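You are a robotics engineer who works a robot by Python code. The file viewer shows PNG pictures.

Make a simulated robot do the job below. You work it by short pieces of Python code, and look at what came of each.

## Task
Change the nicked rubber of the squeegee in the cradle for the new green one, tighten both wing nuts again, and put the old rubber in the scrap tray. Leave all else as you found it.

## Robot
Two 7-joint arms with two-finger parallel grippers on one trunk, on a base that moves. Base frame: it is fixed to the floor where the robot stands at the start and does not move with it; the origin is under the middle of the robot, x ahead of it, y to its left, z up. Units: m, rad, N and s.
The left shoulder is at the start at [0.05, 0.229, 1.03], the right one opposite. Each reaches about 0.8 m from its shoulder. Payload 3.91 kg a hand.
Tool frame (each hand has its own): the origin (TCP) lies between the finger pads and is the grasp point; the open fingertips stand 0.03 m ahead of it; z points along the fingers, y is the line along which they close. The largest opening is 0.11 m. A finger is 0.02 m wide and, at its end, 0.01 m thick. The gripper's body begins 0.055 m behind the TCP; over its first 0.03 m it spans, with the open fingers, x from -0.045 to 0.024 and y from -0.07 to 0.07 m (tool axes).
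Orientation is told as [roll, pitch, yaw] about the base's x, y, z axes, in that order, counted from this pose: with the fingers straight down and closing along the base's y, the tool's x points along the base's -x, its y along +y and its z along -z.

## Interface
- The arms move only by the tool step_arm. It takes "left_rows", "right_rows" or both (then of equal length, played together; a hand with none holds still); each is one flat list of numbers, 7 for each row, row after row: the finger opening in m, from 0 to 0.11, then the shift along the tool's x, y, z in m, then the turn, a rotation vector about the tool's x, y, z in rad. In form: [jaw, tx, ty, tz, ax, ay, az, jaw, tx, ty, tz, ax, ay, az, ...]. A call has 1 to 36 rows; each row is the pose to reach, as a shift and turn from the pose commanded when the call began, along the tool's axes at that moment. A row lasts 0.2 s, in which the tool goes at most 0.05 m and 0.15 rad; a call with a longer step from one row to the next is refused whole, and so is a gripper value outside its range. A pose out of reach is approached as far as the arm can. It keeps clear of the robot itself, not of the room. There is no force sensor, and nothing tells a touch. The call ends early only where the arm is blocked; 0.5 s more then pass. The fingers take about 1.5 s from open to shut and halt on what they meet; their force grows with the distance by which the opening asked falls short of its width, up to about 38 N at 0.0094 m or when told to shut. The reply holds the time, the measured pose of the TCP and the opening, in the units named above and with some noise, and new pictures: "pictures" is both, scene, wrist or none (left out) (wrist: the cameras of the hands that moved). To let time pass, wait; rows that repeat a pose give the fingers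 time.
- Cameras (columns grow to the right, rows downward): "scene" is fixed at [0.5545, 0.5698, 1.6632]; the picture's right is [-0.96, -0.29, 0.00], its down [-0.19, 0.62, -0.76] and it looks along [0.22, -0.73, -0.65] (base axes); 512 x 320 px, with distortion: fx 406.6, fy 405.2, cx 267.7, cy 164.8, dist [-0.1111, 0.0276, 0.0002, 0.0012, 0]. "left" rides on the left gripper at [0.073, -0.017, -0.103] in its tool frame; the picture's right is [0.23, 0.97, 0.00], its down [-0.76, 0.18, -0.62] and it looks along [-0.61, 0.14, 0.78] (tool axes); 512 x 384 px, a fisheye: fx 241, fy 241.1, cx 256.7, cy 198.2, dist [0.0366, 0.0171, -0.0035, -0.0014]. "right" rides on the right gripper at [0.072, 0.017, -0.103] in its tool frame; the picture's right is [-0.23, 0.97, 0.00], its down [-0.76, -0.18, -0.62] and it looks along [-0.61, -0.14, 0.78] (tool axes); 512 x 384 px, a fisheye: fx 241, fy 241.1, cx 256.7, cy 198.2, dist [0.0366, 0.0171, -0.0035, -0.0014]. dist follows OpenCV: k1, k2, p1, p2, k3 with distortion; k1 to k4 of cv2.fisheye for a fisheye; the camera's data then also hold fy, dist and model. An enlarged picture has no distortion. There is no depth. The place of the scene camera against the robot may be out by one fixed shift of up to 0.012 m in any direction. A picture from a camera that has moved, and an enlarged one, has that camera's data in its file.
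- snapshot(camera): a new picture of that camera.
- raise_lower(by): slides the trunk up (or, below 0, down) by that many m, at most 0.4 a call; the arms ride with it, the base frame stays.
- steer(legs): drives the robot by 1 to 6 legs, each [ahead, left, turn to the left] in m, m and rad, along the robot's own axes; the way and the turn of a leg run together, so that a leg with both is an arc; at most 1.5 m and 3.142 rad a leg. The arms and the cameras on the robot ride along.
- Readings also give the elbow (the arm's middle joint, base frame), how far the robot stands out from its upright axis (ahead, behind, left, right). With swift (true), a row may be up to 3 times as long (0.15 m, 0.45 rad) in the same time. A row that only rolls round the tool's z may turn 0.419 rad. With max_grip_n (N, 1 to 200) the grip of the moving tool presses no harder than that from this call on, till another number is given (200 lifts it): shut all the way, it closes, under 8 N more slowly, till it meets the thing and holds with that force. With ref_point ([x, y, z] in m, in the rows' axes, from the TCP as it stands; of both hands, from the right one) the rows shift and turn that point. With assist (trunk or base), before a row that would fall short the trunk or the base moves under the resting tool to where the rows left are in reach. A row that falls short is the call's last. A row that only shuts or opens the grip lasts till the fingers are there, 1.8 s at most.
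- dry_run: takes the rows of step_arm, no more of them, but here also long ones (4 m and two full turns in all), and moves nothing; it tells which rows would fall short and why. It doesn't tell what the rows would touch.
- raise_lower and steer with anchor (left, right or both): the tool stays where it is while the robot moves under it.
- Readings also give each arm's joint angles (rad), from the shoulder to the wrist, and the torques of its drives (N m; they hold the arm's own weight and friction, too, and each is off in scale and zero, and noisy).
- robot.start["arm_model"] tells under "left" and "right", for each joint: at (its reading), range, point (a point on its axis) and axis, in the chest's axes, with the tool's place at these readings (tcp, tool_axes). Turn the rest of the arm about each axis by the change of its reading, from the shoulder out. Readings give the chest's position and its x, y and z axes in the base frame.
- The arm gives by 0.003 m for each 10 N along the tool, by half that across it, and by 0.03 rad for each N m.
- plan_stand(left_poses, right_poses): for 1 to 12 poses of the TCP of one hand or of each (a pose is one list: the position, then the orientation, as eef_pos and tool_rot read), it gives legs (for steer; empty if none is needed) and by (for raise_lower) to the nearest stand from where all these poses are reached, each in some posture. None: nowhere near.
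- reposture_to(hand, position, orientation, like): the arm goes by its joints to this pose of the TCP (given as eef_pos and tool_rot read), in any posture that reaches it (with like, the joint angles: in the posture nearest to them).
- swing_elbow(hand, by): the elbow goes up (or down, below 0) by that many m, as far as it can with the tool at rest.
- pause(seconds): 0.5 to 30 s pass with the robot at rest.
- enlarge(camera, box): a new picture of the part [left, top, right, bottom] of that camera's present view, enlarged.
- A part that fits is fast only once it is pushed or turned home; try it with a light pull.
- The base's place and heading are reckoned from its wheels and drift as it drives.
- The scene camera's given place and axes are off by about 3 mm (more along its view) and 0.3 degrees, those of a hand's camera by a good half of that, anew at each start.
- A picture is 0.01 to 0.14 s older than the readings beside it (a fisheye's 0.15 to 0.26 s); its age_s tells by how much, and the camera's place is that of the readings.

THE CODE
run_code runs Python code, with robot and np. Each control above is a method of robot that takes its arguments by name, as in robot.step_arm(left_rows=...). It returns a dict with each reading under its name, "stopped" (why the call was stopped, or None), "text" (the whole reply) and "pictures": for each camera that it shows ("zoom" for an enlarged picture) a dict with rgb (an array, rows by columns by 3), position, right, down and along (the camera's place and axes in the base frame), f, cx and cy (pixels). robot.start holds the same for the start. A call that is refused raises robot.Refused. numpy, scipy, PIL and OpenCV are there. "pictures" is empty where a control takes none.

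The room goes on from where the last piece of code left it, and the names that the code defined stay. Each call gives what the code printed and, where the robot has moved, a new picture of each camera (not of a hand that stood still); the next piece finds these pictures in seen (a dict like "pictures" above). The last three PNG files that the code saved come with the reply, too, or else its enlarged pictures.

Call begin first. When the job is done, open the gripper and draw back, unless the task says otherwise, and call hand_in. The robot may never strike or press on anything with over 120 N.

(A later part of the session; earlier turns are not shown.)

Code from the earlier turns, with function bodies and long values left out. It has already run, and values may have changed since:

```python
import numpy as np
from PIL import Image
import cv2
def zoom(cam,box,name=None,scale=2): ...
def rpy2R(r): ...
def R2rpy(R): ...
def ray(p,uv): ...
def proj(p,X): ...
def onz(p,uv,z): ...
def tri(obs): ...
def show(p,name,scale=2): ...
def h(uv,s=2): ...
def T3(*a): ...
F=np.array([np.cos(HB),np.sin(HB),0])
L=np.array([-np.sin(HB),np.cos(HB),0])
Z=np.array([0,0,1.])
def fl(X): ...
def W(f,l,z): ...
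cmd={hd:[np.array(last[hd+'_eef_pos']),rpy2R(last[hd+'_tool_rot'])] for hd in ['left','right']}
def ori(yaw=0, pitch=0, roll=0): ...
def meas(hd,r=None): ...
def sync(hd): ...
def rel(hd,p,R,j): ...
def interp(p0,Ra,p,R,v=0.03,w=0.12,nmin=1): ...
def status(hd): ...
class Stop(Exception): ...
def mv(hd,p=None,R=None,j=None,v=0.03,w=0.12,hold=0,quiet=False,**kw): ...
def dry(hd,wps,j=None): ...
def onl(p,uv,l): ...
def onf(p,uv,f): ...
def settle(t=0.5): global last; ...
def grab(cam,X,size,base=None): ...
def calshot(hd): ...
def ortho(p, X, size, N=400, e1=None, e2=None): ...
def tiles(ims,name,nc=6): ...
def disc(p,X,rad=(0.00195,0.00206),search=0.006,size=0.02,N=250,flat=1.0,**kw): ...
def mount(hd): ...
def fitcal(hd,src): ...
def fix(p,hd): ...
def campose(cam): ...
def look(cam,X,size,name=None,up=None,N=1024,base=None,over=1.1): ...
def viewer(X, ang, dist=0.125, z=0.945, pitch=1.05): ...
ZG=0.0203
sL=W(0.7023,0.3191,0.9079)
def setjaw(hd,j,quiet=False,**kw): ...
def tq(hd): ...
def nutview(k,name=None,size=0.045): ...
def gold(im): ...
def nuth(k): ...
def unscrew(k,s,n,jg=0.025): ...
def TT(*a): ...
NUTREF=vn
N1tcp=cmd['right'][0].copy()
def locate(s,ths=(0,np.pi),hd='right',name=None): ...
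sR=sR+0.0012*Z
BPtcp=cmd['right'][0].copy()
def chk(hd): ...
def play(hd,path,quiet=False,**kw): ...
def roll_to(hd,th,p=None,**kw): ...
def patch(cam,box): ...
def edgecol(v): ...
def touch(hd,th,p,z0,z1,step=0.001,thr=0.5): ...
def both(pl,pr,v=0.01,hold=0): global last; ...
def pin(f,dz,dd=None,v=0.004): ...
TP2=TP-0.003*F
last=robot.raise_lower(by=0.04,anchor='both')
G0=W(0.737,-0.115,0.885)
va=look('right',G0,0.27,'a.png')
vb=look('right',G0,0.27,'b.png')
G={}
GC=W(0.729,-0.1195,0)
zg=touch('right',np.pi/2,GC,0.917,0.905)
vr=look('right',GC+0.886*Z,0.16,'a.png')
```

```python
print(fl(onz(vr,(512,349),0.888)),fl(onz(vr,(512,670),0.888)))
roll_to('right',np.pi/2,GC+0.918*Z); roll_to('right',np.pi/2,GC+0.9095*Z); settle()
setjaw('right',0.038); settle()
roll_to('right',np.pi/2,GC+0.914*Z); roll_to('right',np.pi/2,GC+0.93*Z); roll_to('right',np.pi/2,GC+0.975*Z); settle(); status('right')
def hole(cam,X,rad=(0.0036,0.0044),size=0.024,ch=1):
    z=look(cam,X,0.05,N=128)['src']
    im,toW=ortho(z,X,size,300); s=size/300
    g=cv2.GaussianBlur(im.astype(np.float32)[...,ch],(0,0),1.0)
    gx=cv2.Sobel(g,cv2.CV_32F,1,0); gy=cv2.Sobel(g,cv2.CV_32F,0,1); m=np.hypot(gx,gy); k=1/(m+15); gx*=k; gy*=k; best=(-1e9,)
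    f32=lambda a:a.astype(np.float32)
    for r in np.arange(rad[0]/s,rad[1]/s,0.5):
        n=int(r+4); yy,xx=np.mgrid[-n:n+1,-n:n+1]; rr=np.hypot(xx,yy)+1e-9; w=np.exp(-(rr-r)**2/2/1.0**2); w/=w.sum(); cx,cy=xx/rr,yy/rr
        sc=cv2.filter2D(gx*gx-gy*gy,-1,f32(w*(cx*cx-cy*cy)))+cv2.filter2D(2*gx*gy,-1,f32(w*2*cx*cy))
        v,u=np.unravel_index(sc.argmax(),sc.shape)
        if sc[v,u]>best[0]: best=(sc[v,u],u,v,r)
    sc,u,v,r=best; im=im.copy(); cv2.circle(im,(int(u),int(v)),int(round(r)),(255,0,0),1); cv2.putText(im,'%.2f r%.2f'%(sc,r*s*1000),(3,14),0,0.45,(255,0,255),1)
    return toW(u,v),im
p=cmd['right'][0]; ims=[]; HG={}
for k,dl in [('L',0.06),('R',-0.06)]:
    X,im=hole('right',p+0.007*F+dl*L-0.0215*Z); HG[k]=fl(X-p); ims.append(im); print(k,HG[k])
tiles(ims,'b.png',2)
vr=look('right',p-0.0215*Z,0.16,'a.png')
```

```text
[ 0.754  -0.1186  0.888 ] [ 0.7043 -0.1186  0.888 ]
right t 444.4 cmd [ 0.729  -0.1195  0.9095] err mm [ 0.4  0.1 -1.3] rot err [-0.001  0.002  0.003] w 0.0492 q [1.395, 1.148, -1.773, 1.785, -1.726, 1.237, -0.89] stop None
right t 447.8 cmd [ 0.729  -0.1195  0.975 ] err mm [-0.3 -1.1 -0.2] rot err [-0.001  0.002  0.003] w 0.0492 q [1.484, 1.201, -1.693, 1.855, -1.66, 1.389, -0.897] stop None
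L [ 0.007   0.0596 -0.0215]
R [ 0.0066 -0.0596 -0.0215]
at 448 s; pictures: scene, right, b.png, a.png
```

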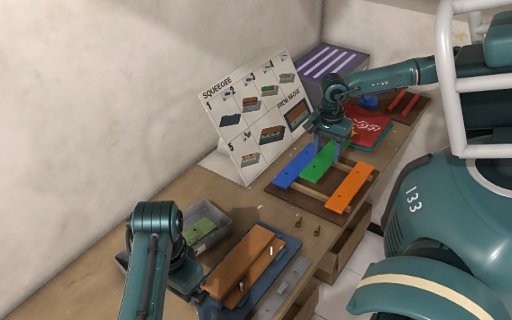

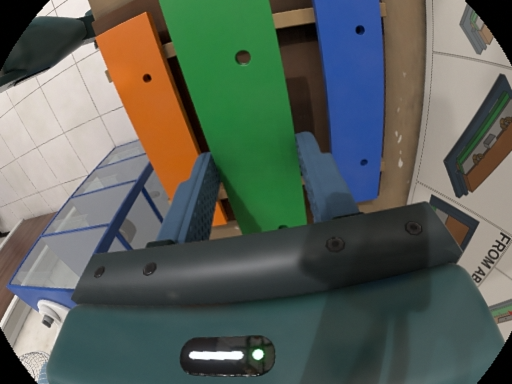

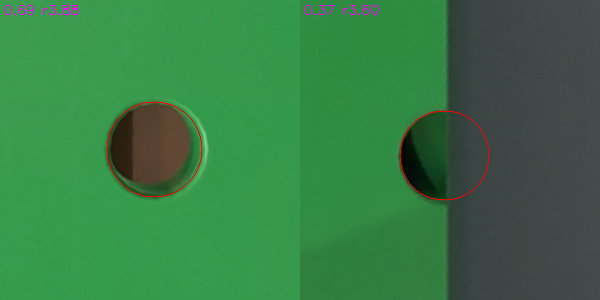

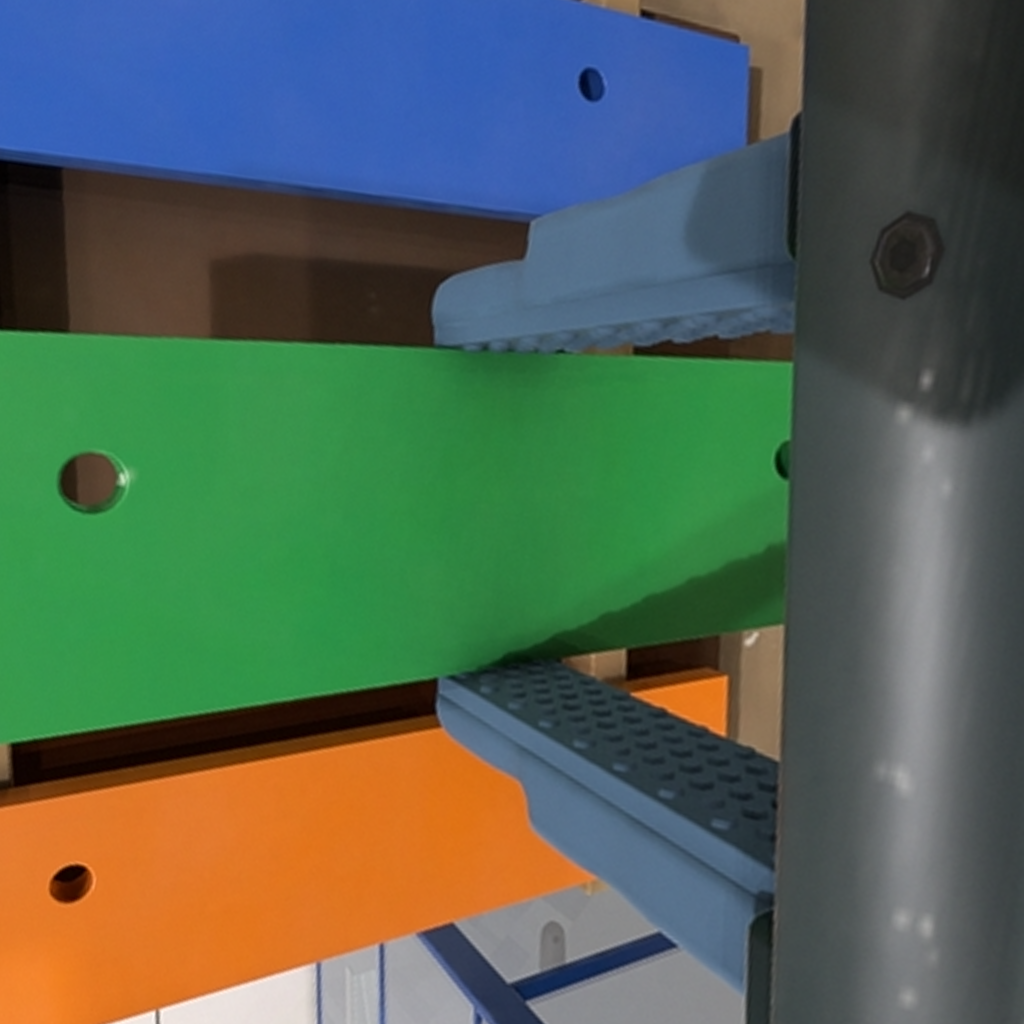

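```python
pv4,Rv4=W(0.69,0.465,0.925),ori(-np.pi/2+0.1,1.05)
dry('left',[(pv4+0.09*Z,Rv4),(pv4,Rv4)])
mv('left',pv4+0.09*Z,Rv4); mv('left',pv4,Rv4,v=0.02)
roll_to('right',np.pi/2,W(0.655,0.26,0.975)); roll_to('right',np.pi/2,W(0.655,0.26,0.955)); settle(); status('right')
ims=[];SM={}
for k,s in (('L',sL),('R',sR)):
    z=look('right',s,0.05,N=128)['src']; Xw,uv,sc,im=disc(z,s); SM[k]=Xw; ims.append(im); print(k,fl(Xw),sc)
tiles(ims,'b.png',2)
va=look('left',W(0.69,0.32,0.905),0.12,'a.png')
```

```text
every row is in reach
left t 450.1 cmd [0.69  0.465 1.015] err mm [ 0.8 -0.4 -2.9] rot err [ 0.001 -0.     0.003] w 0.11 q [0.803, 1.361, -1.124, 1.876, 2.435, -0.93, -1.494] stop None
left t 451.5 cmd [0.69  0.465 0.925] err mm [ 0.8 -0.4 -1.7] rot err [0.001 0.001 0.   ] w 0.11 q [0.688, 1.239, -1.203, 1.709, 2.454, -0.874, -1.714] stop None
right t 455.5 cmd [0.655 0.26  0.955] err mm [ 1.  -0.7 -1.7] rot err [-0.001  0.002  0.003] w 0.0492 q [1.388, 0.173, -1.693, 1.78, -1.778, 1.463, 0.068] stop None
L [0.7023 0.3207 0.9079] 0.47047824
R [0.7011 0.1947 0.908 ] -0.022774503
at 456 s; pictures: scene, right, left, b.png, a.png
```

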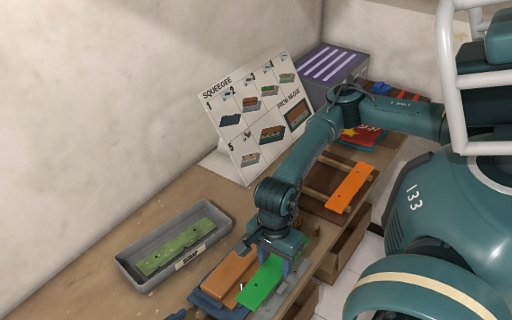

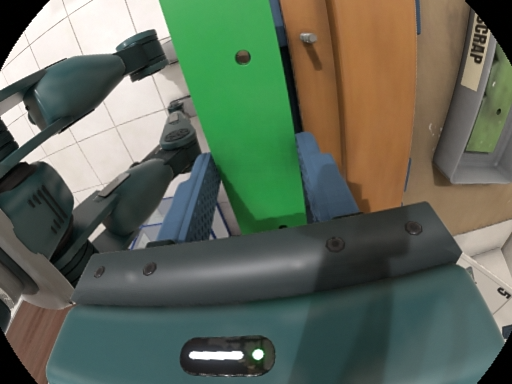

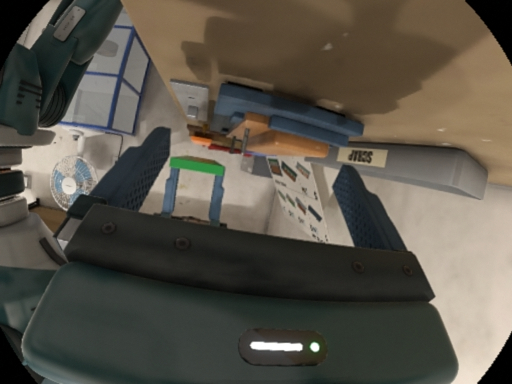

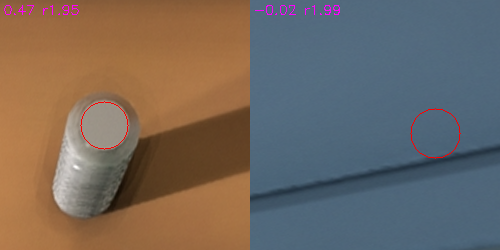

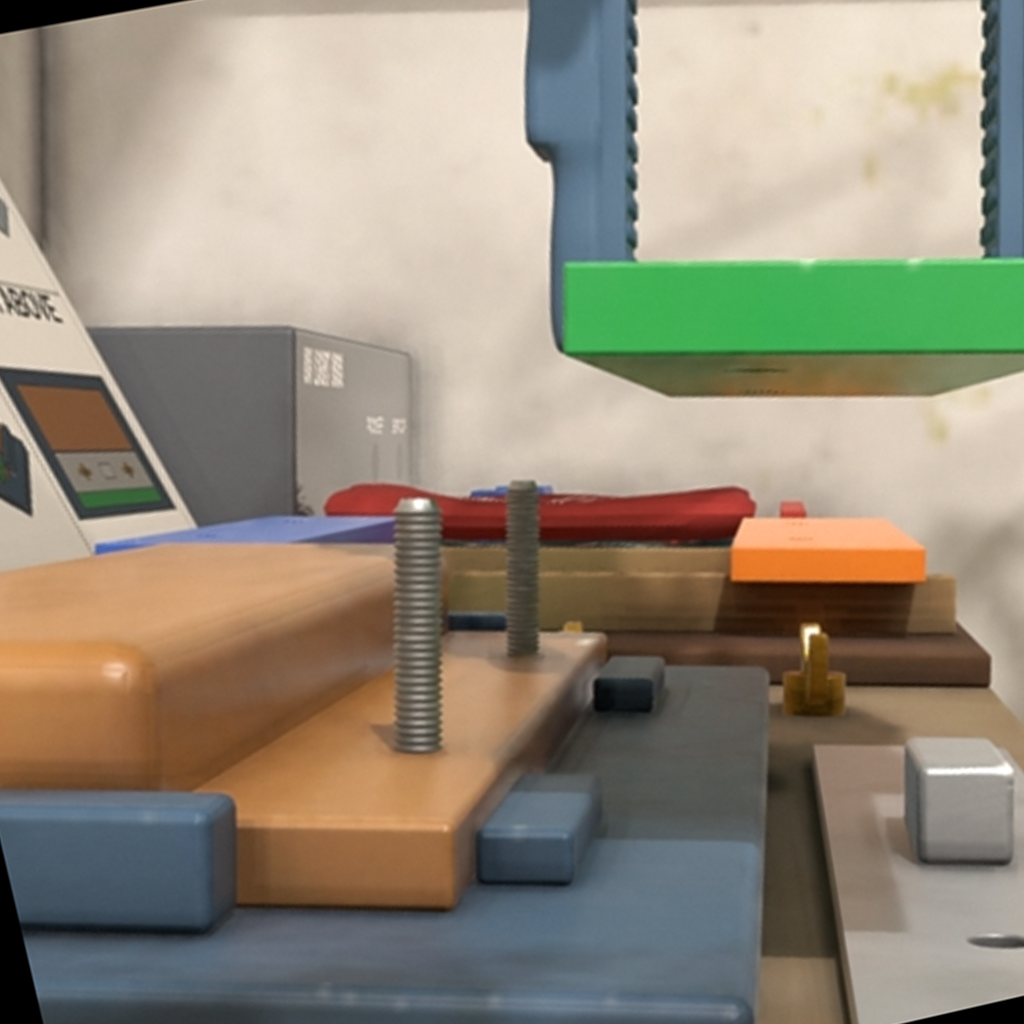

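```python
roll_to('right',np.pi/2,W(0.655,0.15,0.955)); settle(); status('right')
z=look('right',sR,0.05,N=128)['src']; Xw,uv,sc,im=disc(z,sR); SM['R']=Xw; print(fl(Xw),sc); ims=[im]
mid=(SM['L']+SM['R'])/2; print('mid',fl(mid),'df',(SM['L']-SM['R'])@F)
PG=W(fl(mid)[0]-0.0069,fl(SM['L'])[1]-0.0597,0)
roll_to('right',np.pi/2,PG+0.955*Z); roll_to('right',np.pi/2,PG+0.942*Z); settle(); status('right')
z=look('right',sL,0.05,N=128)['src']; Xw,uv,sc,im=disc(z,SM['L']); print(fl(Xw),sc); ims.append(im)
tiles(ims,'b.png',2)
va=look('left',W(0.70,0.32,0.905),0.07,'a.png')
vr=look('right',sL,0.03,'c.png',N=600)
```

```text
right t 457.3 cmd [0.655 0.15  0.955] err mm [ 0.2 -1.1 -1.4] rot err [-0.001  0.002  0.003] w 0.0492 q [1.401, 0.534, -1.717, 2.04, -1.806, 1.435, -0.03] stop None
[0.7031 0.2011 0.908 ] 0.38258633
mid [0.7027 0.2609 0.9079] df -0.0008102503610731007
right t 459.6 cmd [0.6958 0.261  0.942 ] err mm [-0.1 -0.7 -1.1] rot err [-0.004 -0.002  0.003] w 0.0492 q [1.398, 0.157, -1.703, 1.632, -1.754, 1.424, -0.061] stop None
[0.7018 0.3204 0.9079] 0.34515992
at 460 s; pictures: scene, right, b.png, a.png, c.png
```

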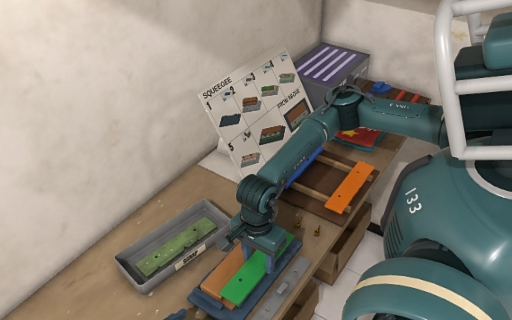

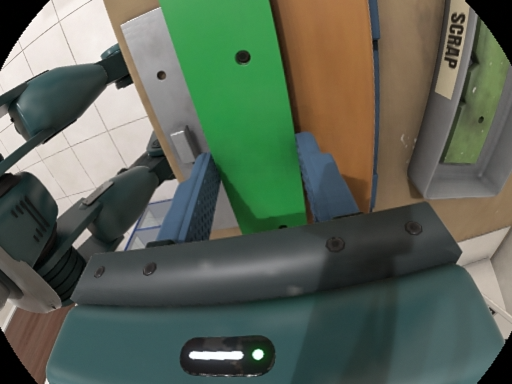

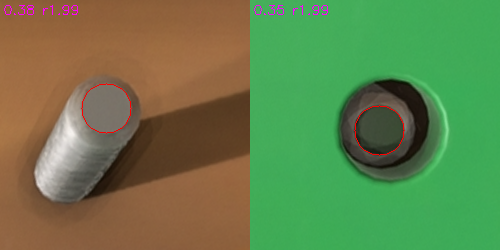

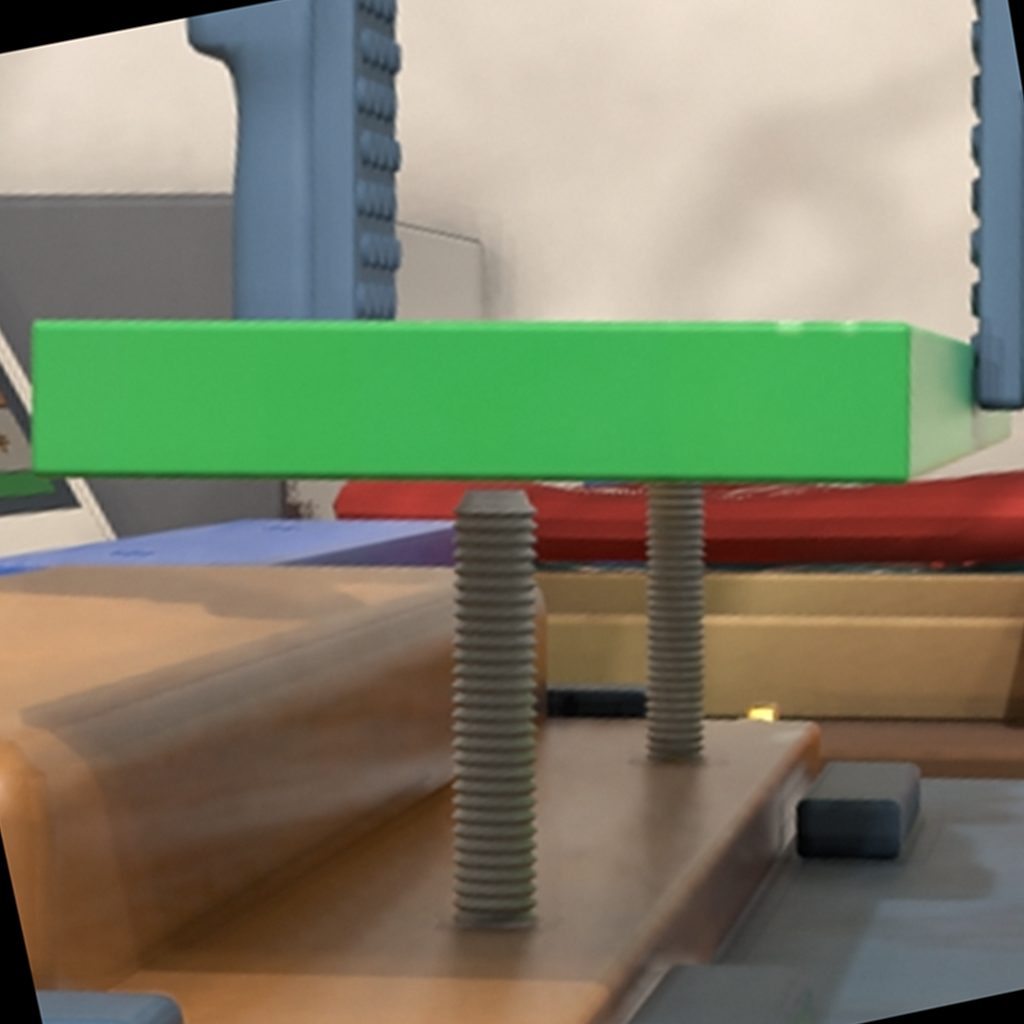

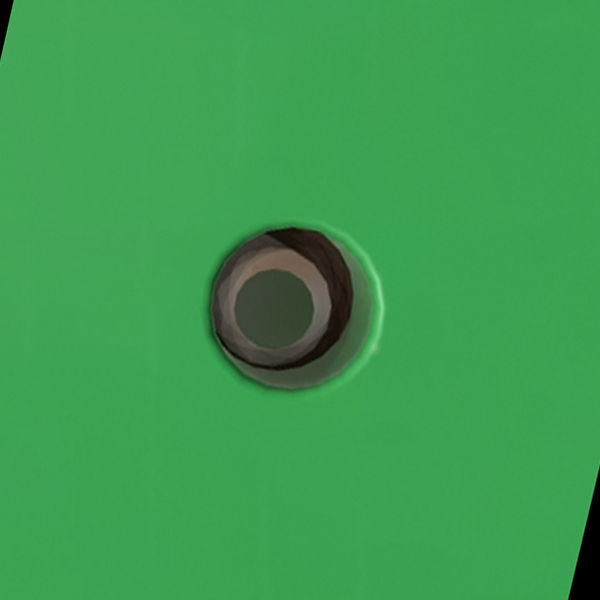

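```python
a=fl(onl(va,(908,480),0.3705)); b=fl(onl(va,(1010,437),0.151)); c=fl(onl(va,(33,470),0.3705))
s1=fl(onl(va,(495,505),0.3205)); s2=fl(onl(va,(676,500),0.2008))
print(a,b,c,s1,s2)
fe=lambda l: a[0]+(b[0]-a[0])*(l-a[1])/(b[1]-a[1])
print('stud-front edge L,R',s1[0]-fe(s1[1]),s2[0]-fe(s2[1]),'want',0.032*(c[0]-a[0])/0.05)
```

```text
[0.6707 0.3705 0.9084] [0.6697 0.151  0.908 ] [0.7199 0.3705 0.9088] [0.7011 0.3205 0.9055] [0.7012 0.2008 0.9024]
stud-front edge L,R 0.030609026076975576 0.03127639295197282 want 0.03148161128601771
at 460 s; pictures: none, as the robot has not moved
```

```python
THG=np.pi/2-0.005
PG2=PG-0.0007*F
roll_to('right',THG,PG2+0.943*Z); roll_to('right',THG,PG2+0.9415*Z); settle(); t=tq('right'); base=t[0]+t[2]; print(t)
for z in [0.940,0.9385,0.937,0.9355,0.934,0.932,0.930,0.928,0.9265,0.925]:
    roll_to('right',THG,PG2+z*Z); settle(); t=tq('right'); s=t[0]+t[2]; print(z,round(s-base,2),t)
    if s<base-2.2: break
va=look('left',W(0.70,0.32,0.90),0.09,'a.png')
vr=look('right',sL,0.03,'c.png',N=600)
```

```text
[10.54  0.77  4.96  1.84 -0.03 -0.12 -0.06]
0.94 -0.1 [10.54  0.39  4.86  1.9   0.   -0.08 -0.04]
0.9385 -0.36 [10.22  0.22  4.92  1.83 -0.02 -0.1  -0.06]
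0.937 -0.47 [10.17  0.66  4.86  1.9  -0.04 -0.07 -0.07]
0.9355 -0.36 [10.42  0.36  4.72  1.98 -0.05 -0.09 -0.08]
0.934 -0.21 [10.5   0.55  4.79  1.83 -0.01 -0.06 -0.06]
0.932 -0.24 [10.5   0.37  4.76  2.13 -0.01 -0.08 -0.07]
0.93 -0.42 [10.4   0.37  4.68  2.01 -0.03 -0.09 -0.06]
0.928 -0.5 [10.41  0.31  4.59  2.   -0.02 -0.1  -0.07]
0.9265 -0.36 [10.38  0.24  4.76  2.03  0.   -0.11 -0.05]
0.925 -0.43 [10.21  0.6   4.86  2.07 -0.02 -0.06 -0.04]
at 472 s; pictures: scene, right, a.png, c.png
```

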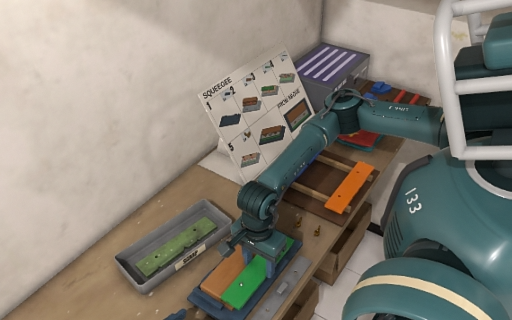

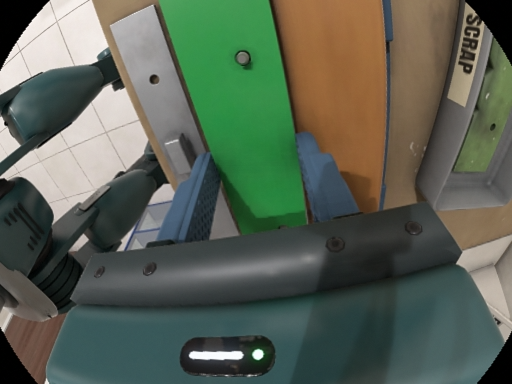

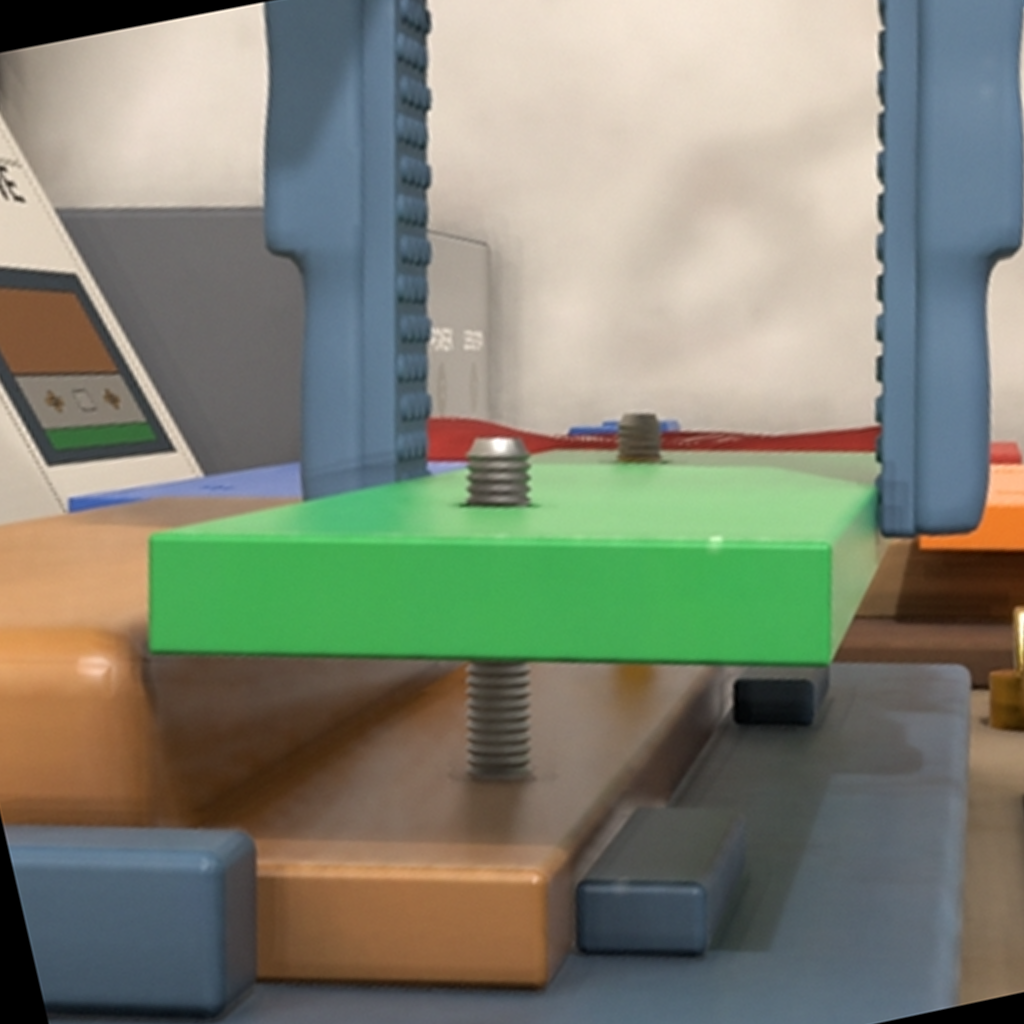

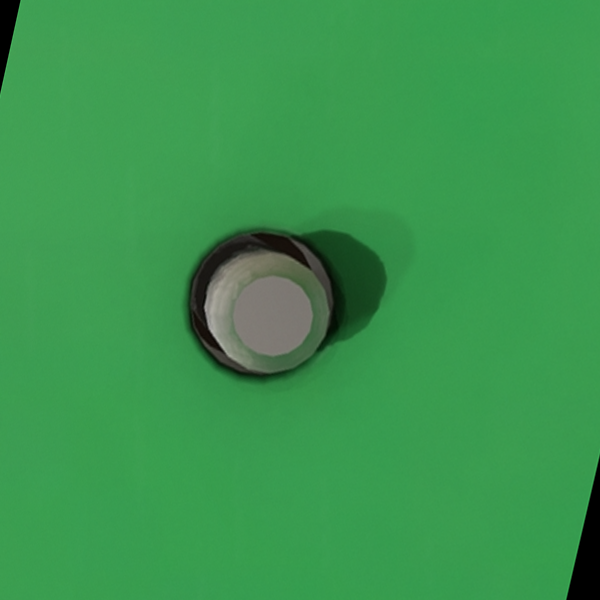

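```python
roll_to('right',THG,PG2+0.9242*Z); settle(); print(tq('right'))
setjaw('right',0.058); settle(1.0)
va=look('left',W(0.70,0.32,0.89),0.09,'a.png')
roll_to('right',THG,PG2+0.96*Z); roll_to('right',0,W(0.72,0.24,1.0)); settle()
vb=look('right',W(0.70,0.26,0.888),0.28,'b.png')
```

```text
[10.45  0.62  4.78  2.1  -0.02 -0.1  -0.05]
right t 473.1 cmd [0.6951 0.261  0.9242] err mm [-0.  -0.9 -0.3] rot err [-0.004 -0.002 -0.002] w 0.0583 q [1.372, 0.152, -1.726, 1.614, -1.78, 1.4, -0.065] stop None
at 478 s; pictures: scene, right, a.png, b.png
```

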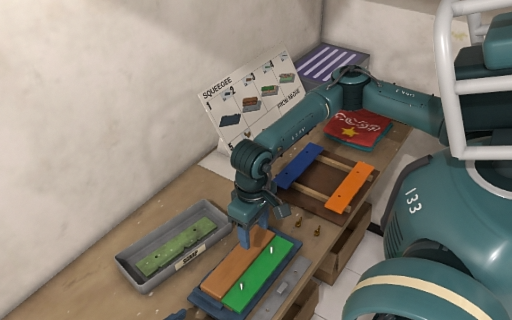

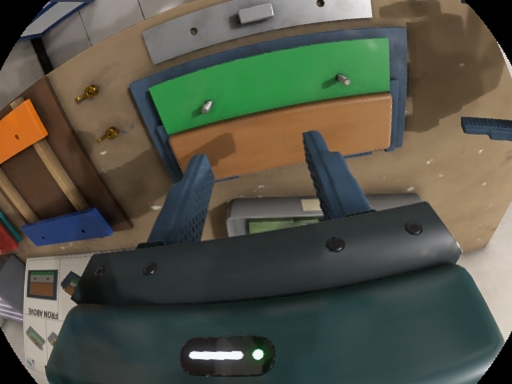

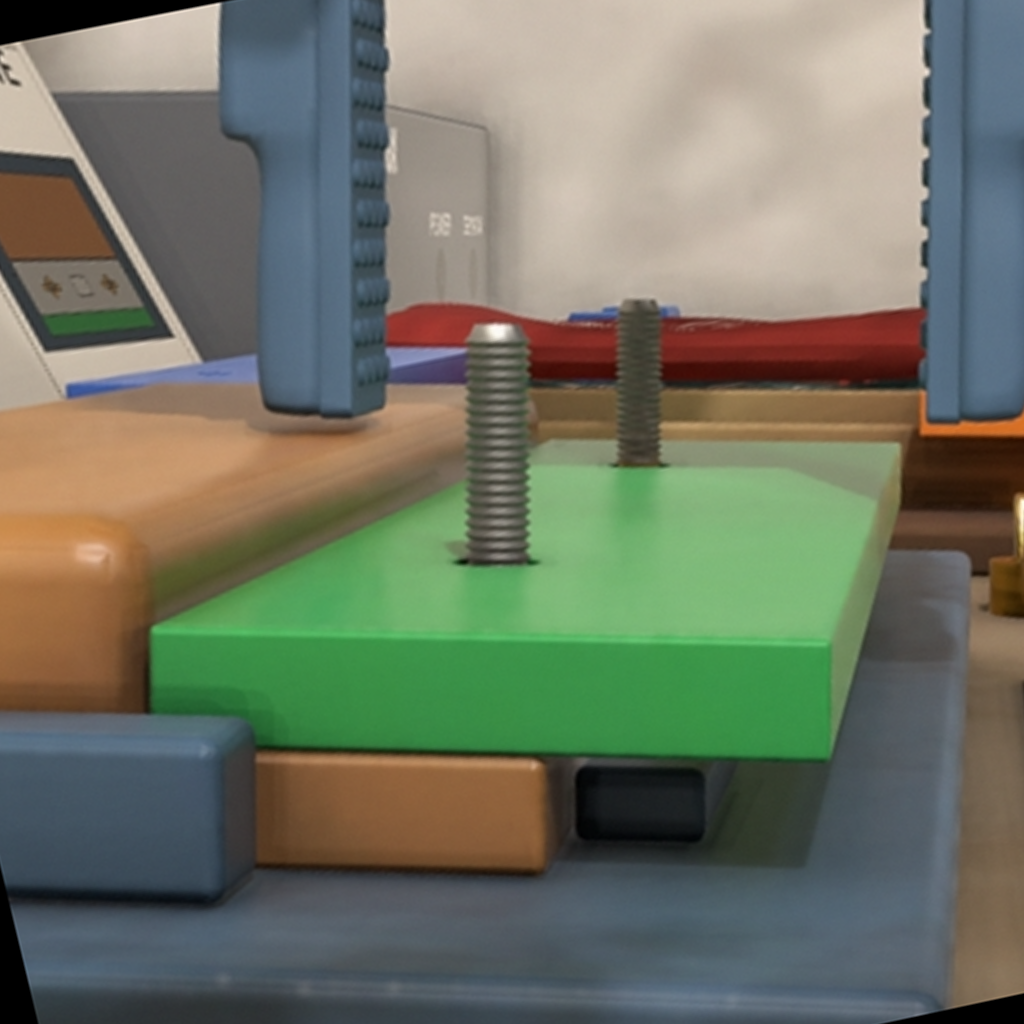

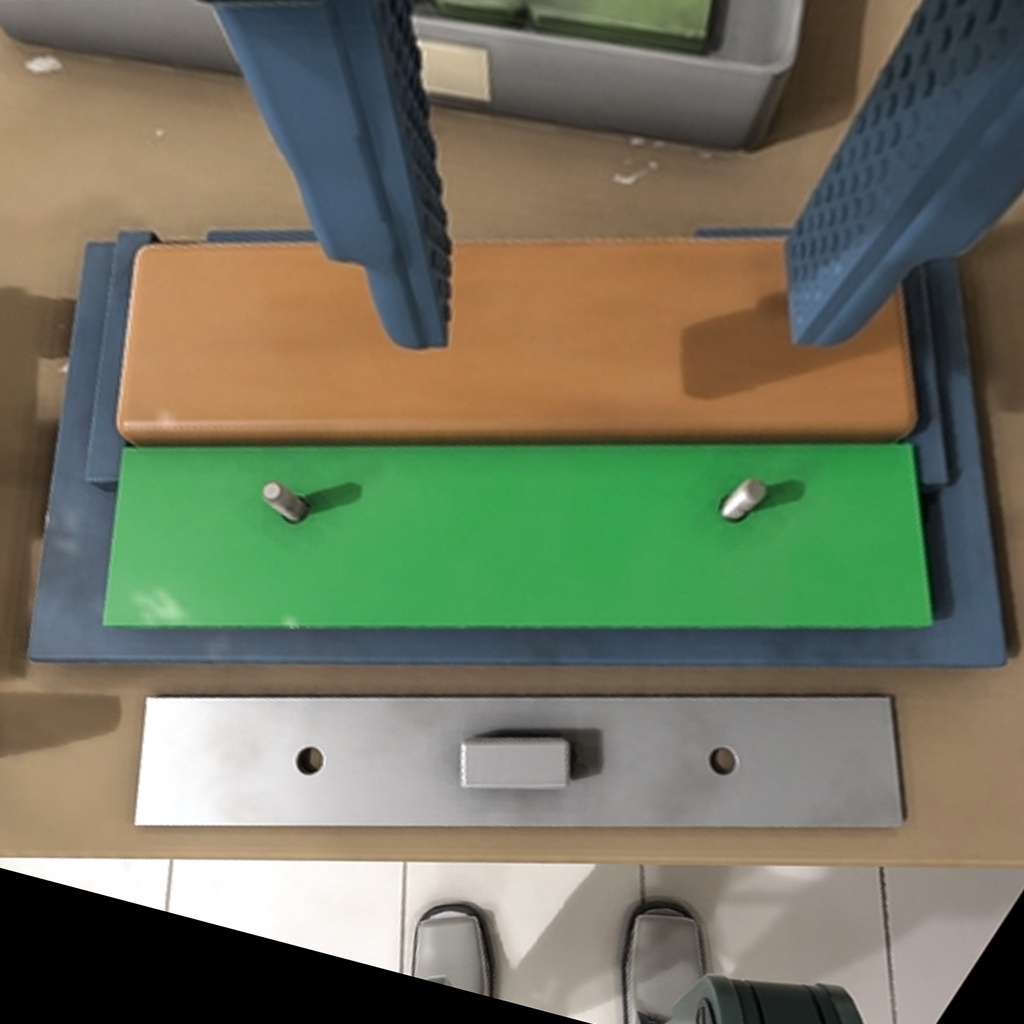

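```python
roll_to('right',0,BPtcp+0.07*Z,j=0.044); roll_to('right',0,BPtcp+0.025*Z); settle()
v=look('right',BPtcp-0.02*Z,0.16)
zb=BPtcp[2]-0.0325
hs=[hole('right',W(0.634,0.2598+s*0.06,zb))[0] for s in (1,-1)]; print([fl(x) for x in hs])
c=(hs[0]+hs[1])/2; c[2]=BPtcp[2]; assert np.linalg.norm(c-BPtcp)<0.003
roll_to('right',0,c+0.01*Z); roll_to('right',0,c); settle(); print(tq('right'))
setjaw('right',0.021); settle()
roll_to('right',0,c+0.005*Z); roll_to('right',0,c+0.03*Z); roll_to('right',0,c+0.075*Z)
roll_to('right',0,W(0.735,0.26,0.975)); settle(); status('right')
p=cmd['right'][0]; ims=[]; HB_={}
for k,dl in [('L',0.06),('R',-0.06)]:
    X,im=hole('right',p+dl*L-0.0325*Z,rad=(0.0033,0.0044)); HB_[k]=fl(X-p); ims.append(cv2.resize(im,(250,250))); print('hole',k,HB_[k])
for k,s in (('L',sL),('R',sR)):
    z=look('right',s,0.05,N=128)['src']; Xw,uv,sc,im=disc(z,s); SM[k]=Xw; ims.append(im); print('stud',k,fl(Xw),sc)
tiles(ims,'b.png',4)
vb=look('right',W(0.715,0.26,0.92),0.2,'a.png')
```

```text
[array([0.6344, 0.3201, 0.8575]), array([0.6344, 0.2   , 0.8575])]
[ 9.42  0.83  4.47  2.76  0.   -0.06 -0.07]
right t 483.5 cmd [0.6344 0.26   0.89  ] err mm [ 0.4  0.2 -0.5] rot err [ 0.001 -0.     0.004] w 0.0294 q [1.34, 0.145, -1.841, 1.772, -1.864, 1.325, -1.438] stop None
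right t 487.7 cmd [0.735 0.26  0.975] err mm [ 0.9 -1.3 -2. ] rot err [ 0.001 -0.     0.004] w 0.0294 q [1.482, 0.145, -1.684, 1.513, -1.651, 1.438, -1.754] stop None
hole L [-0.001   0.0599 -0.0325]
hole R [-0.0008 -0.0596 -0.0325]
stud L [0.7013 0.3203 0.9079] 0.6387674
stud R [0.7016 0.1995 0.908 ] 0.28825188
at 488 s; pictures: scene, right, b.png, a.png
```

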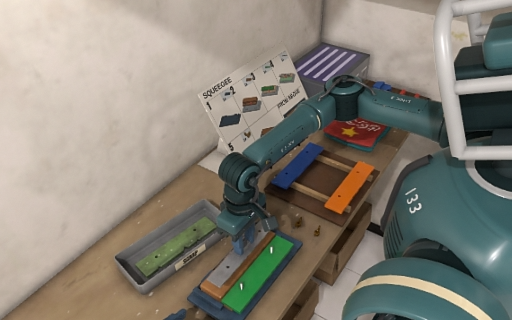

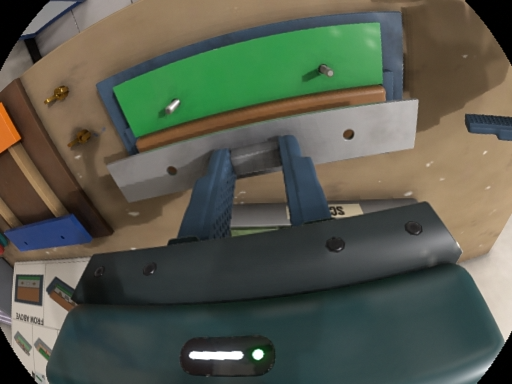

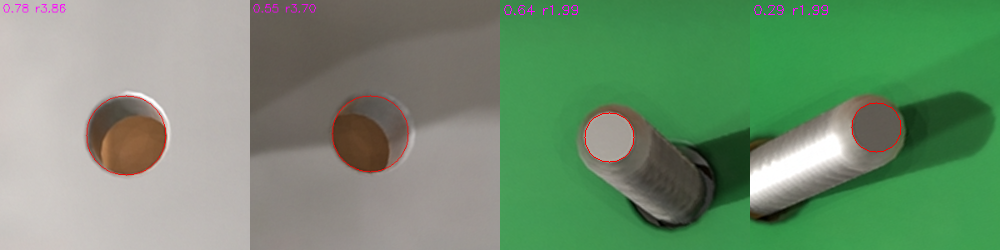

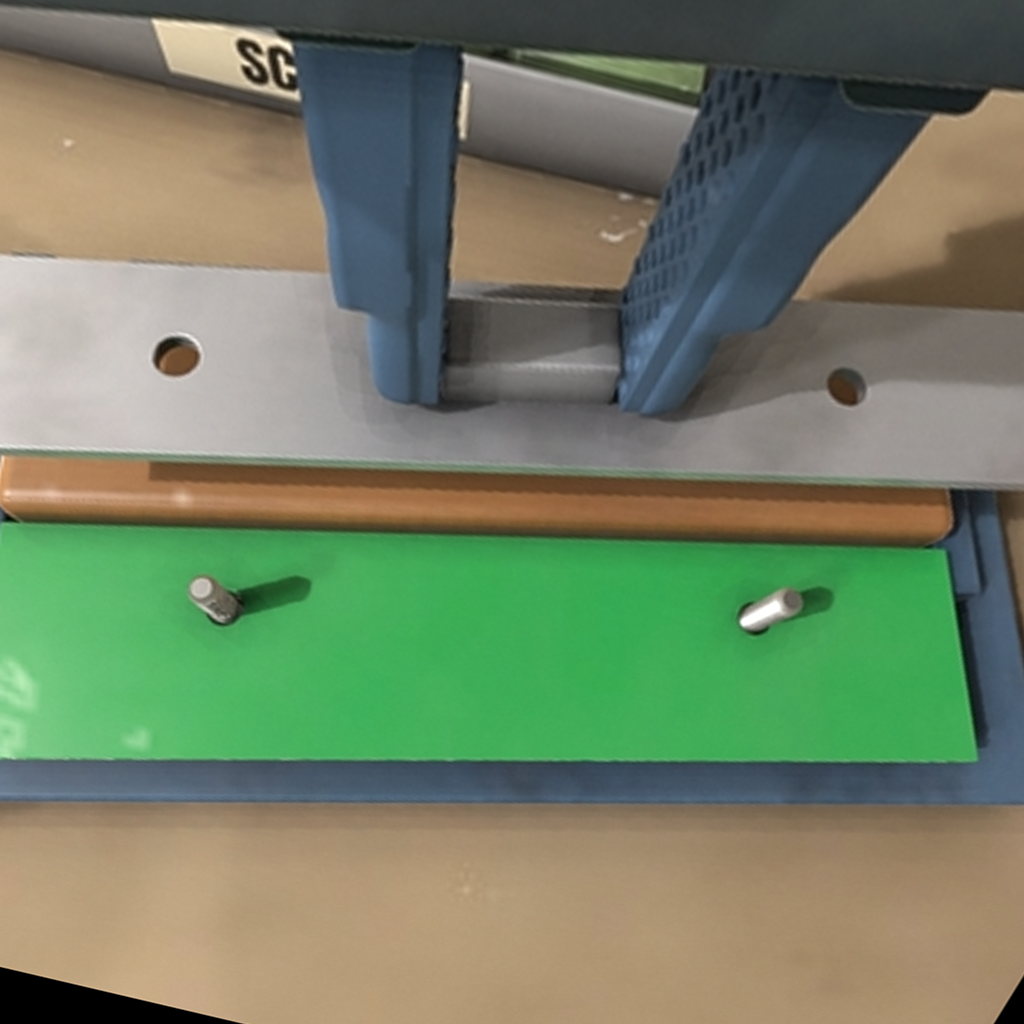

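```python
PB=W(0.7020,0.2600,0)
roll_to('right',0,PB+0.965*Z); roll_to('right',0,PB+0.953*Z); roll_to('right',0,PB+0.947*Z); settle(); status('right')
va=look('left',W(0.70,0.32,0.905),0.07,'a.png')
vs=[look('right',s,0.03,N=500)['rgb'] for s in (sL,sR)]; tiles(vs,'b.png',2)
```

```text
right t 490.2 cmd [0.702 0.26  0.947] err mm [ 1.1 -1.  -1.2] rot err [ 0.001 -0.     0.004] w 0.0294 q [1.438, 0.159, -1.728, 1.62, -1.71, 1.398, -1.649] stop None
at 490 s; pictures: scene, right, a.png, b.png
```

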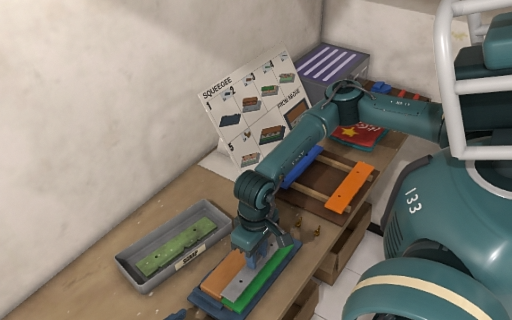

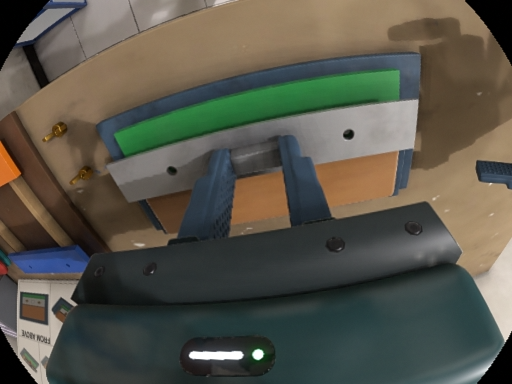

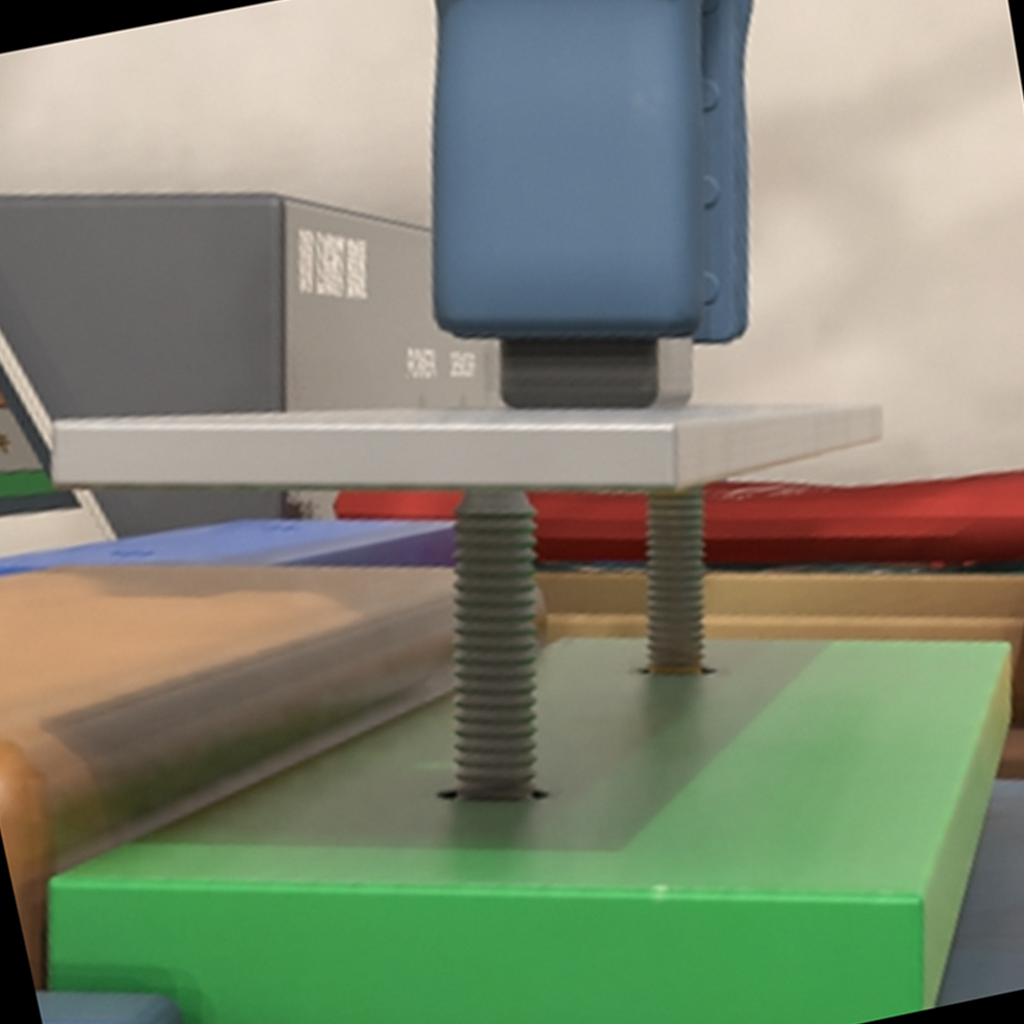

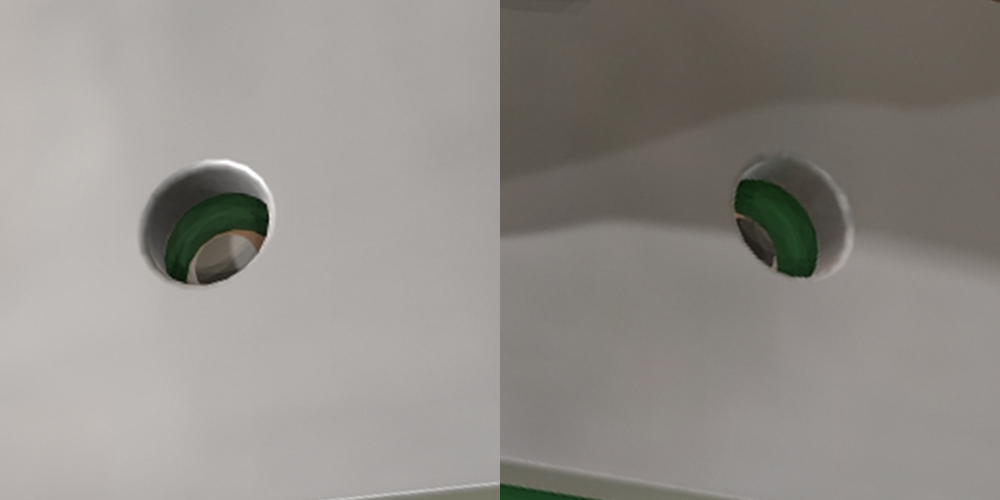

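```python
a=fl(onl(va,(677,450),0.3705)); b=fl(onl(va,(880,420),0.151)); c=fl(onl(va,(53,450),0.3705))
s1=fl(onl(va,(495,520),0.3205)); s2=fl(onl(va,(676,500),0.2008))
fe=lambda l: a[0]+(b[0]-a[0])*(l-a[1])/(b[1]-a[1])
eL,eR=s1[0]-fe(s1[1])-(c[0]-a[0])/2,s2[0]-fe(s2[1])-(c[0]-a[0])/2; print(eL,eR)
PB2=PB+(eL+eR)/2*F
roll_to('right',0,PB2+0.9455*Z); settle(); t=tq('right'); base=t[0]+t[2]; print(t)
for z in [0.944,0.9425,0.941,0.939,0.936,0.933,0.930,0.927,0.9255,0.9245,0.9235,0.9225]:
    roll_to('right',0,PB2+z*Z); settle(); t=tq('right'); s=t[0]+t[2]; print(z,round(s-base,2),t)
    if s<base-1.8: break
va=look('left',W(0.70,0.32,0.895),0.09,'a.png')
```

```text
-8.834402034796351e-05 -0.0002465069630545047
[10.53  0.6   4.88  1.57  0.01 -0.09 -0.06]
0.944 -0.34 [10.42  0.58  4.65  1.6   0.01 -0.06 -0.06]
0.9425 -0.22 [10.52  0.74  4.67  1.62 -0.02 -0.08 -0.06]
0.941 -0.1 [10.53  0.44  4.78  1.51 -0.01 -0.05 -0.08]
0.939 0.04 [10.55  0.67  4.9   1.56  0.   -0.06 -0.08]
0.936 0.13 [10.56  0.83  4.98  1.61  0.01 -0.06 -0.06]
0.933 -0.29 [10.42  0.74  4.7   1.53  0.   -0.06 -0.07]
0.93 -0.24 [10.39  0.4   4.78  1.81 -0.01 -0.07 -0.07]
0.927 0.11 [10.65  0.68  4.87  1.78 -0.01 -0.09 -0.07]
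0.9255 -0.37 [10.32  0.86  4.72  1.79  0.   -0.07 -0.08]
0.9245 -1.52 [ 9.66  0.6   4.23  1.68  0.06 -0.1  -0.09]
0.9235 -1.85 [ 9.5   0.64  4.06  1.5   0.01 -0.15 -0.1 ]
at 502 s; pictures: scene, right, a.png
```

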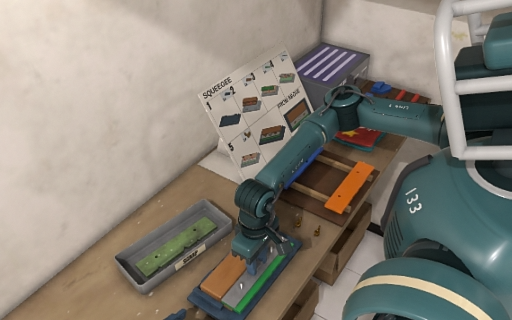

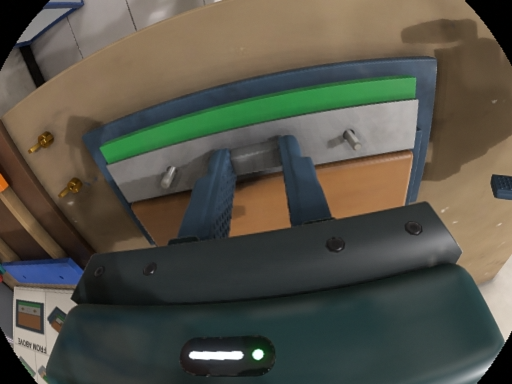

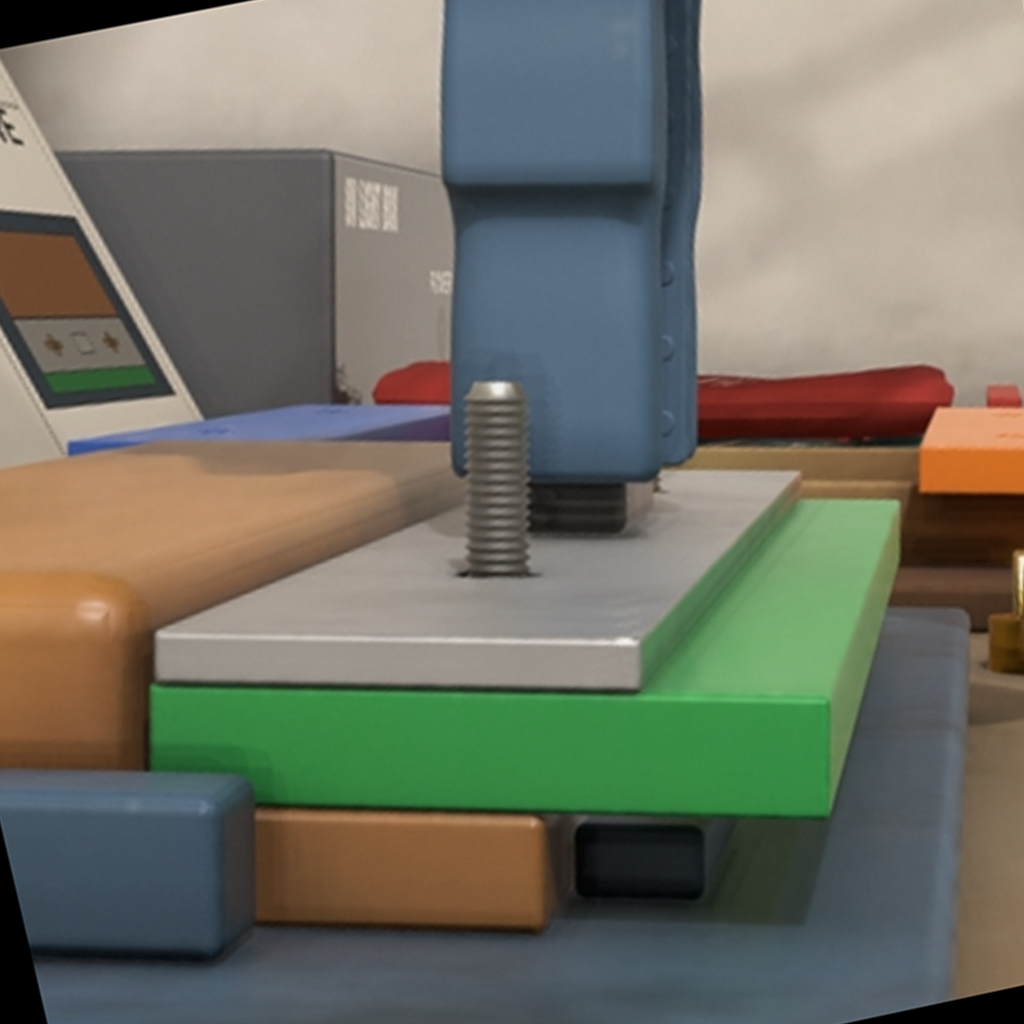

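```python
roll_to('right',0,PB2+0.9245*Z); setjaw('right',0.044); roll_to('right',0,PB2+0.95*Z); roll_to('right',0,PB2+0.98*Z)
def picknut(tcp):
    roll_to('right',0,tcp+0.09*Z,j=0.044); roll_to('right',0,tcp+0.02*Z); roll_to('right',0,tcp+0.004*Z); settle()
    X,im=hole('right',tcp-0.0265*Z,rad=(0.003,0.0037),size=0.02,ch=0); print('nut hole',fl(X),'tcp',fl(tcp))
    return X,im
X,im=picknut(N1tcp); Image.fromarray(im).save('b.png')
v=look('right',cmd['right'][0]-0.028*Z,0.06,'a.png')
# the same hole measured while the nut was held and just off the stud
Xr=onz(NUTREF,(514,510),sL[2]+ZG+0.06-0.0265); print('ref offset',fl(Xr-(sL+(ZG+0.06)*Z)))
```

```text
right t 503.2 cmd [0.7018 0.26   0.9245] err mm [ 0.7 -1.2 -1. ] rot err [ 0.001 -0.     0.004] w 0.044 q [1.401, 0.15, -1.758, 1.593, -1.745, 1.363, -1.656] stop None
nut hole [0.65   0.0668 0.8628] tcp [0.65   0.065  0.8893]
ref offset [-0.0007  0.     -0.0265]
at 509 s; pictures: scene, right, b.png, a.png
```

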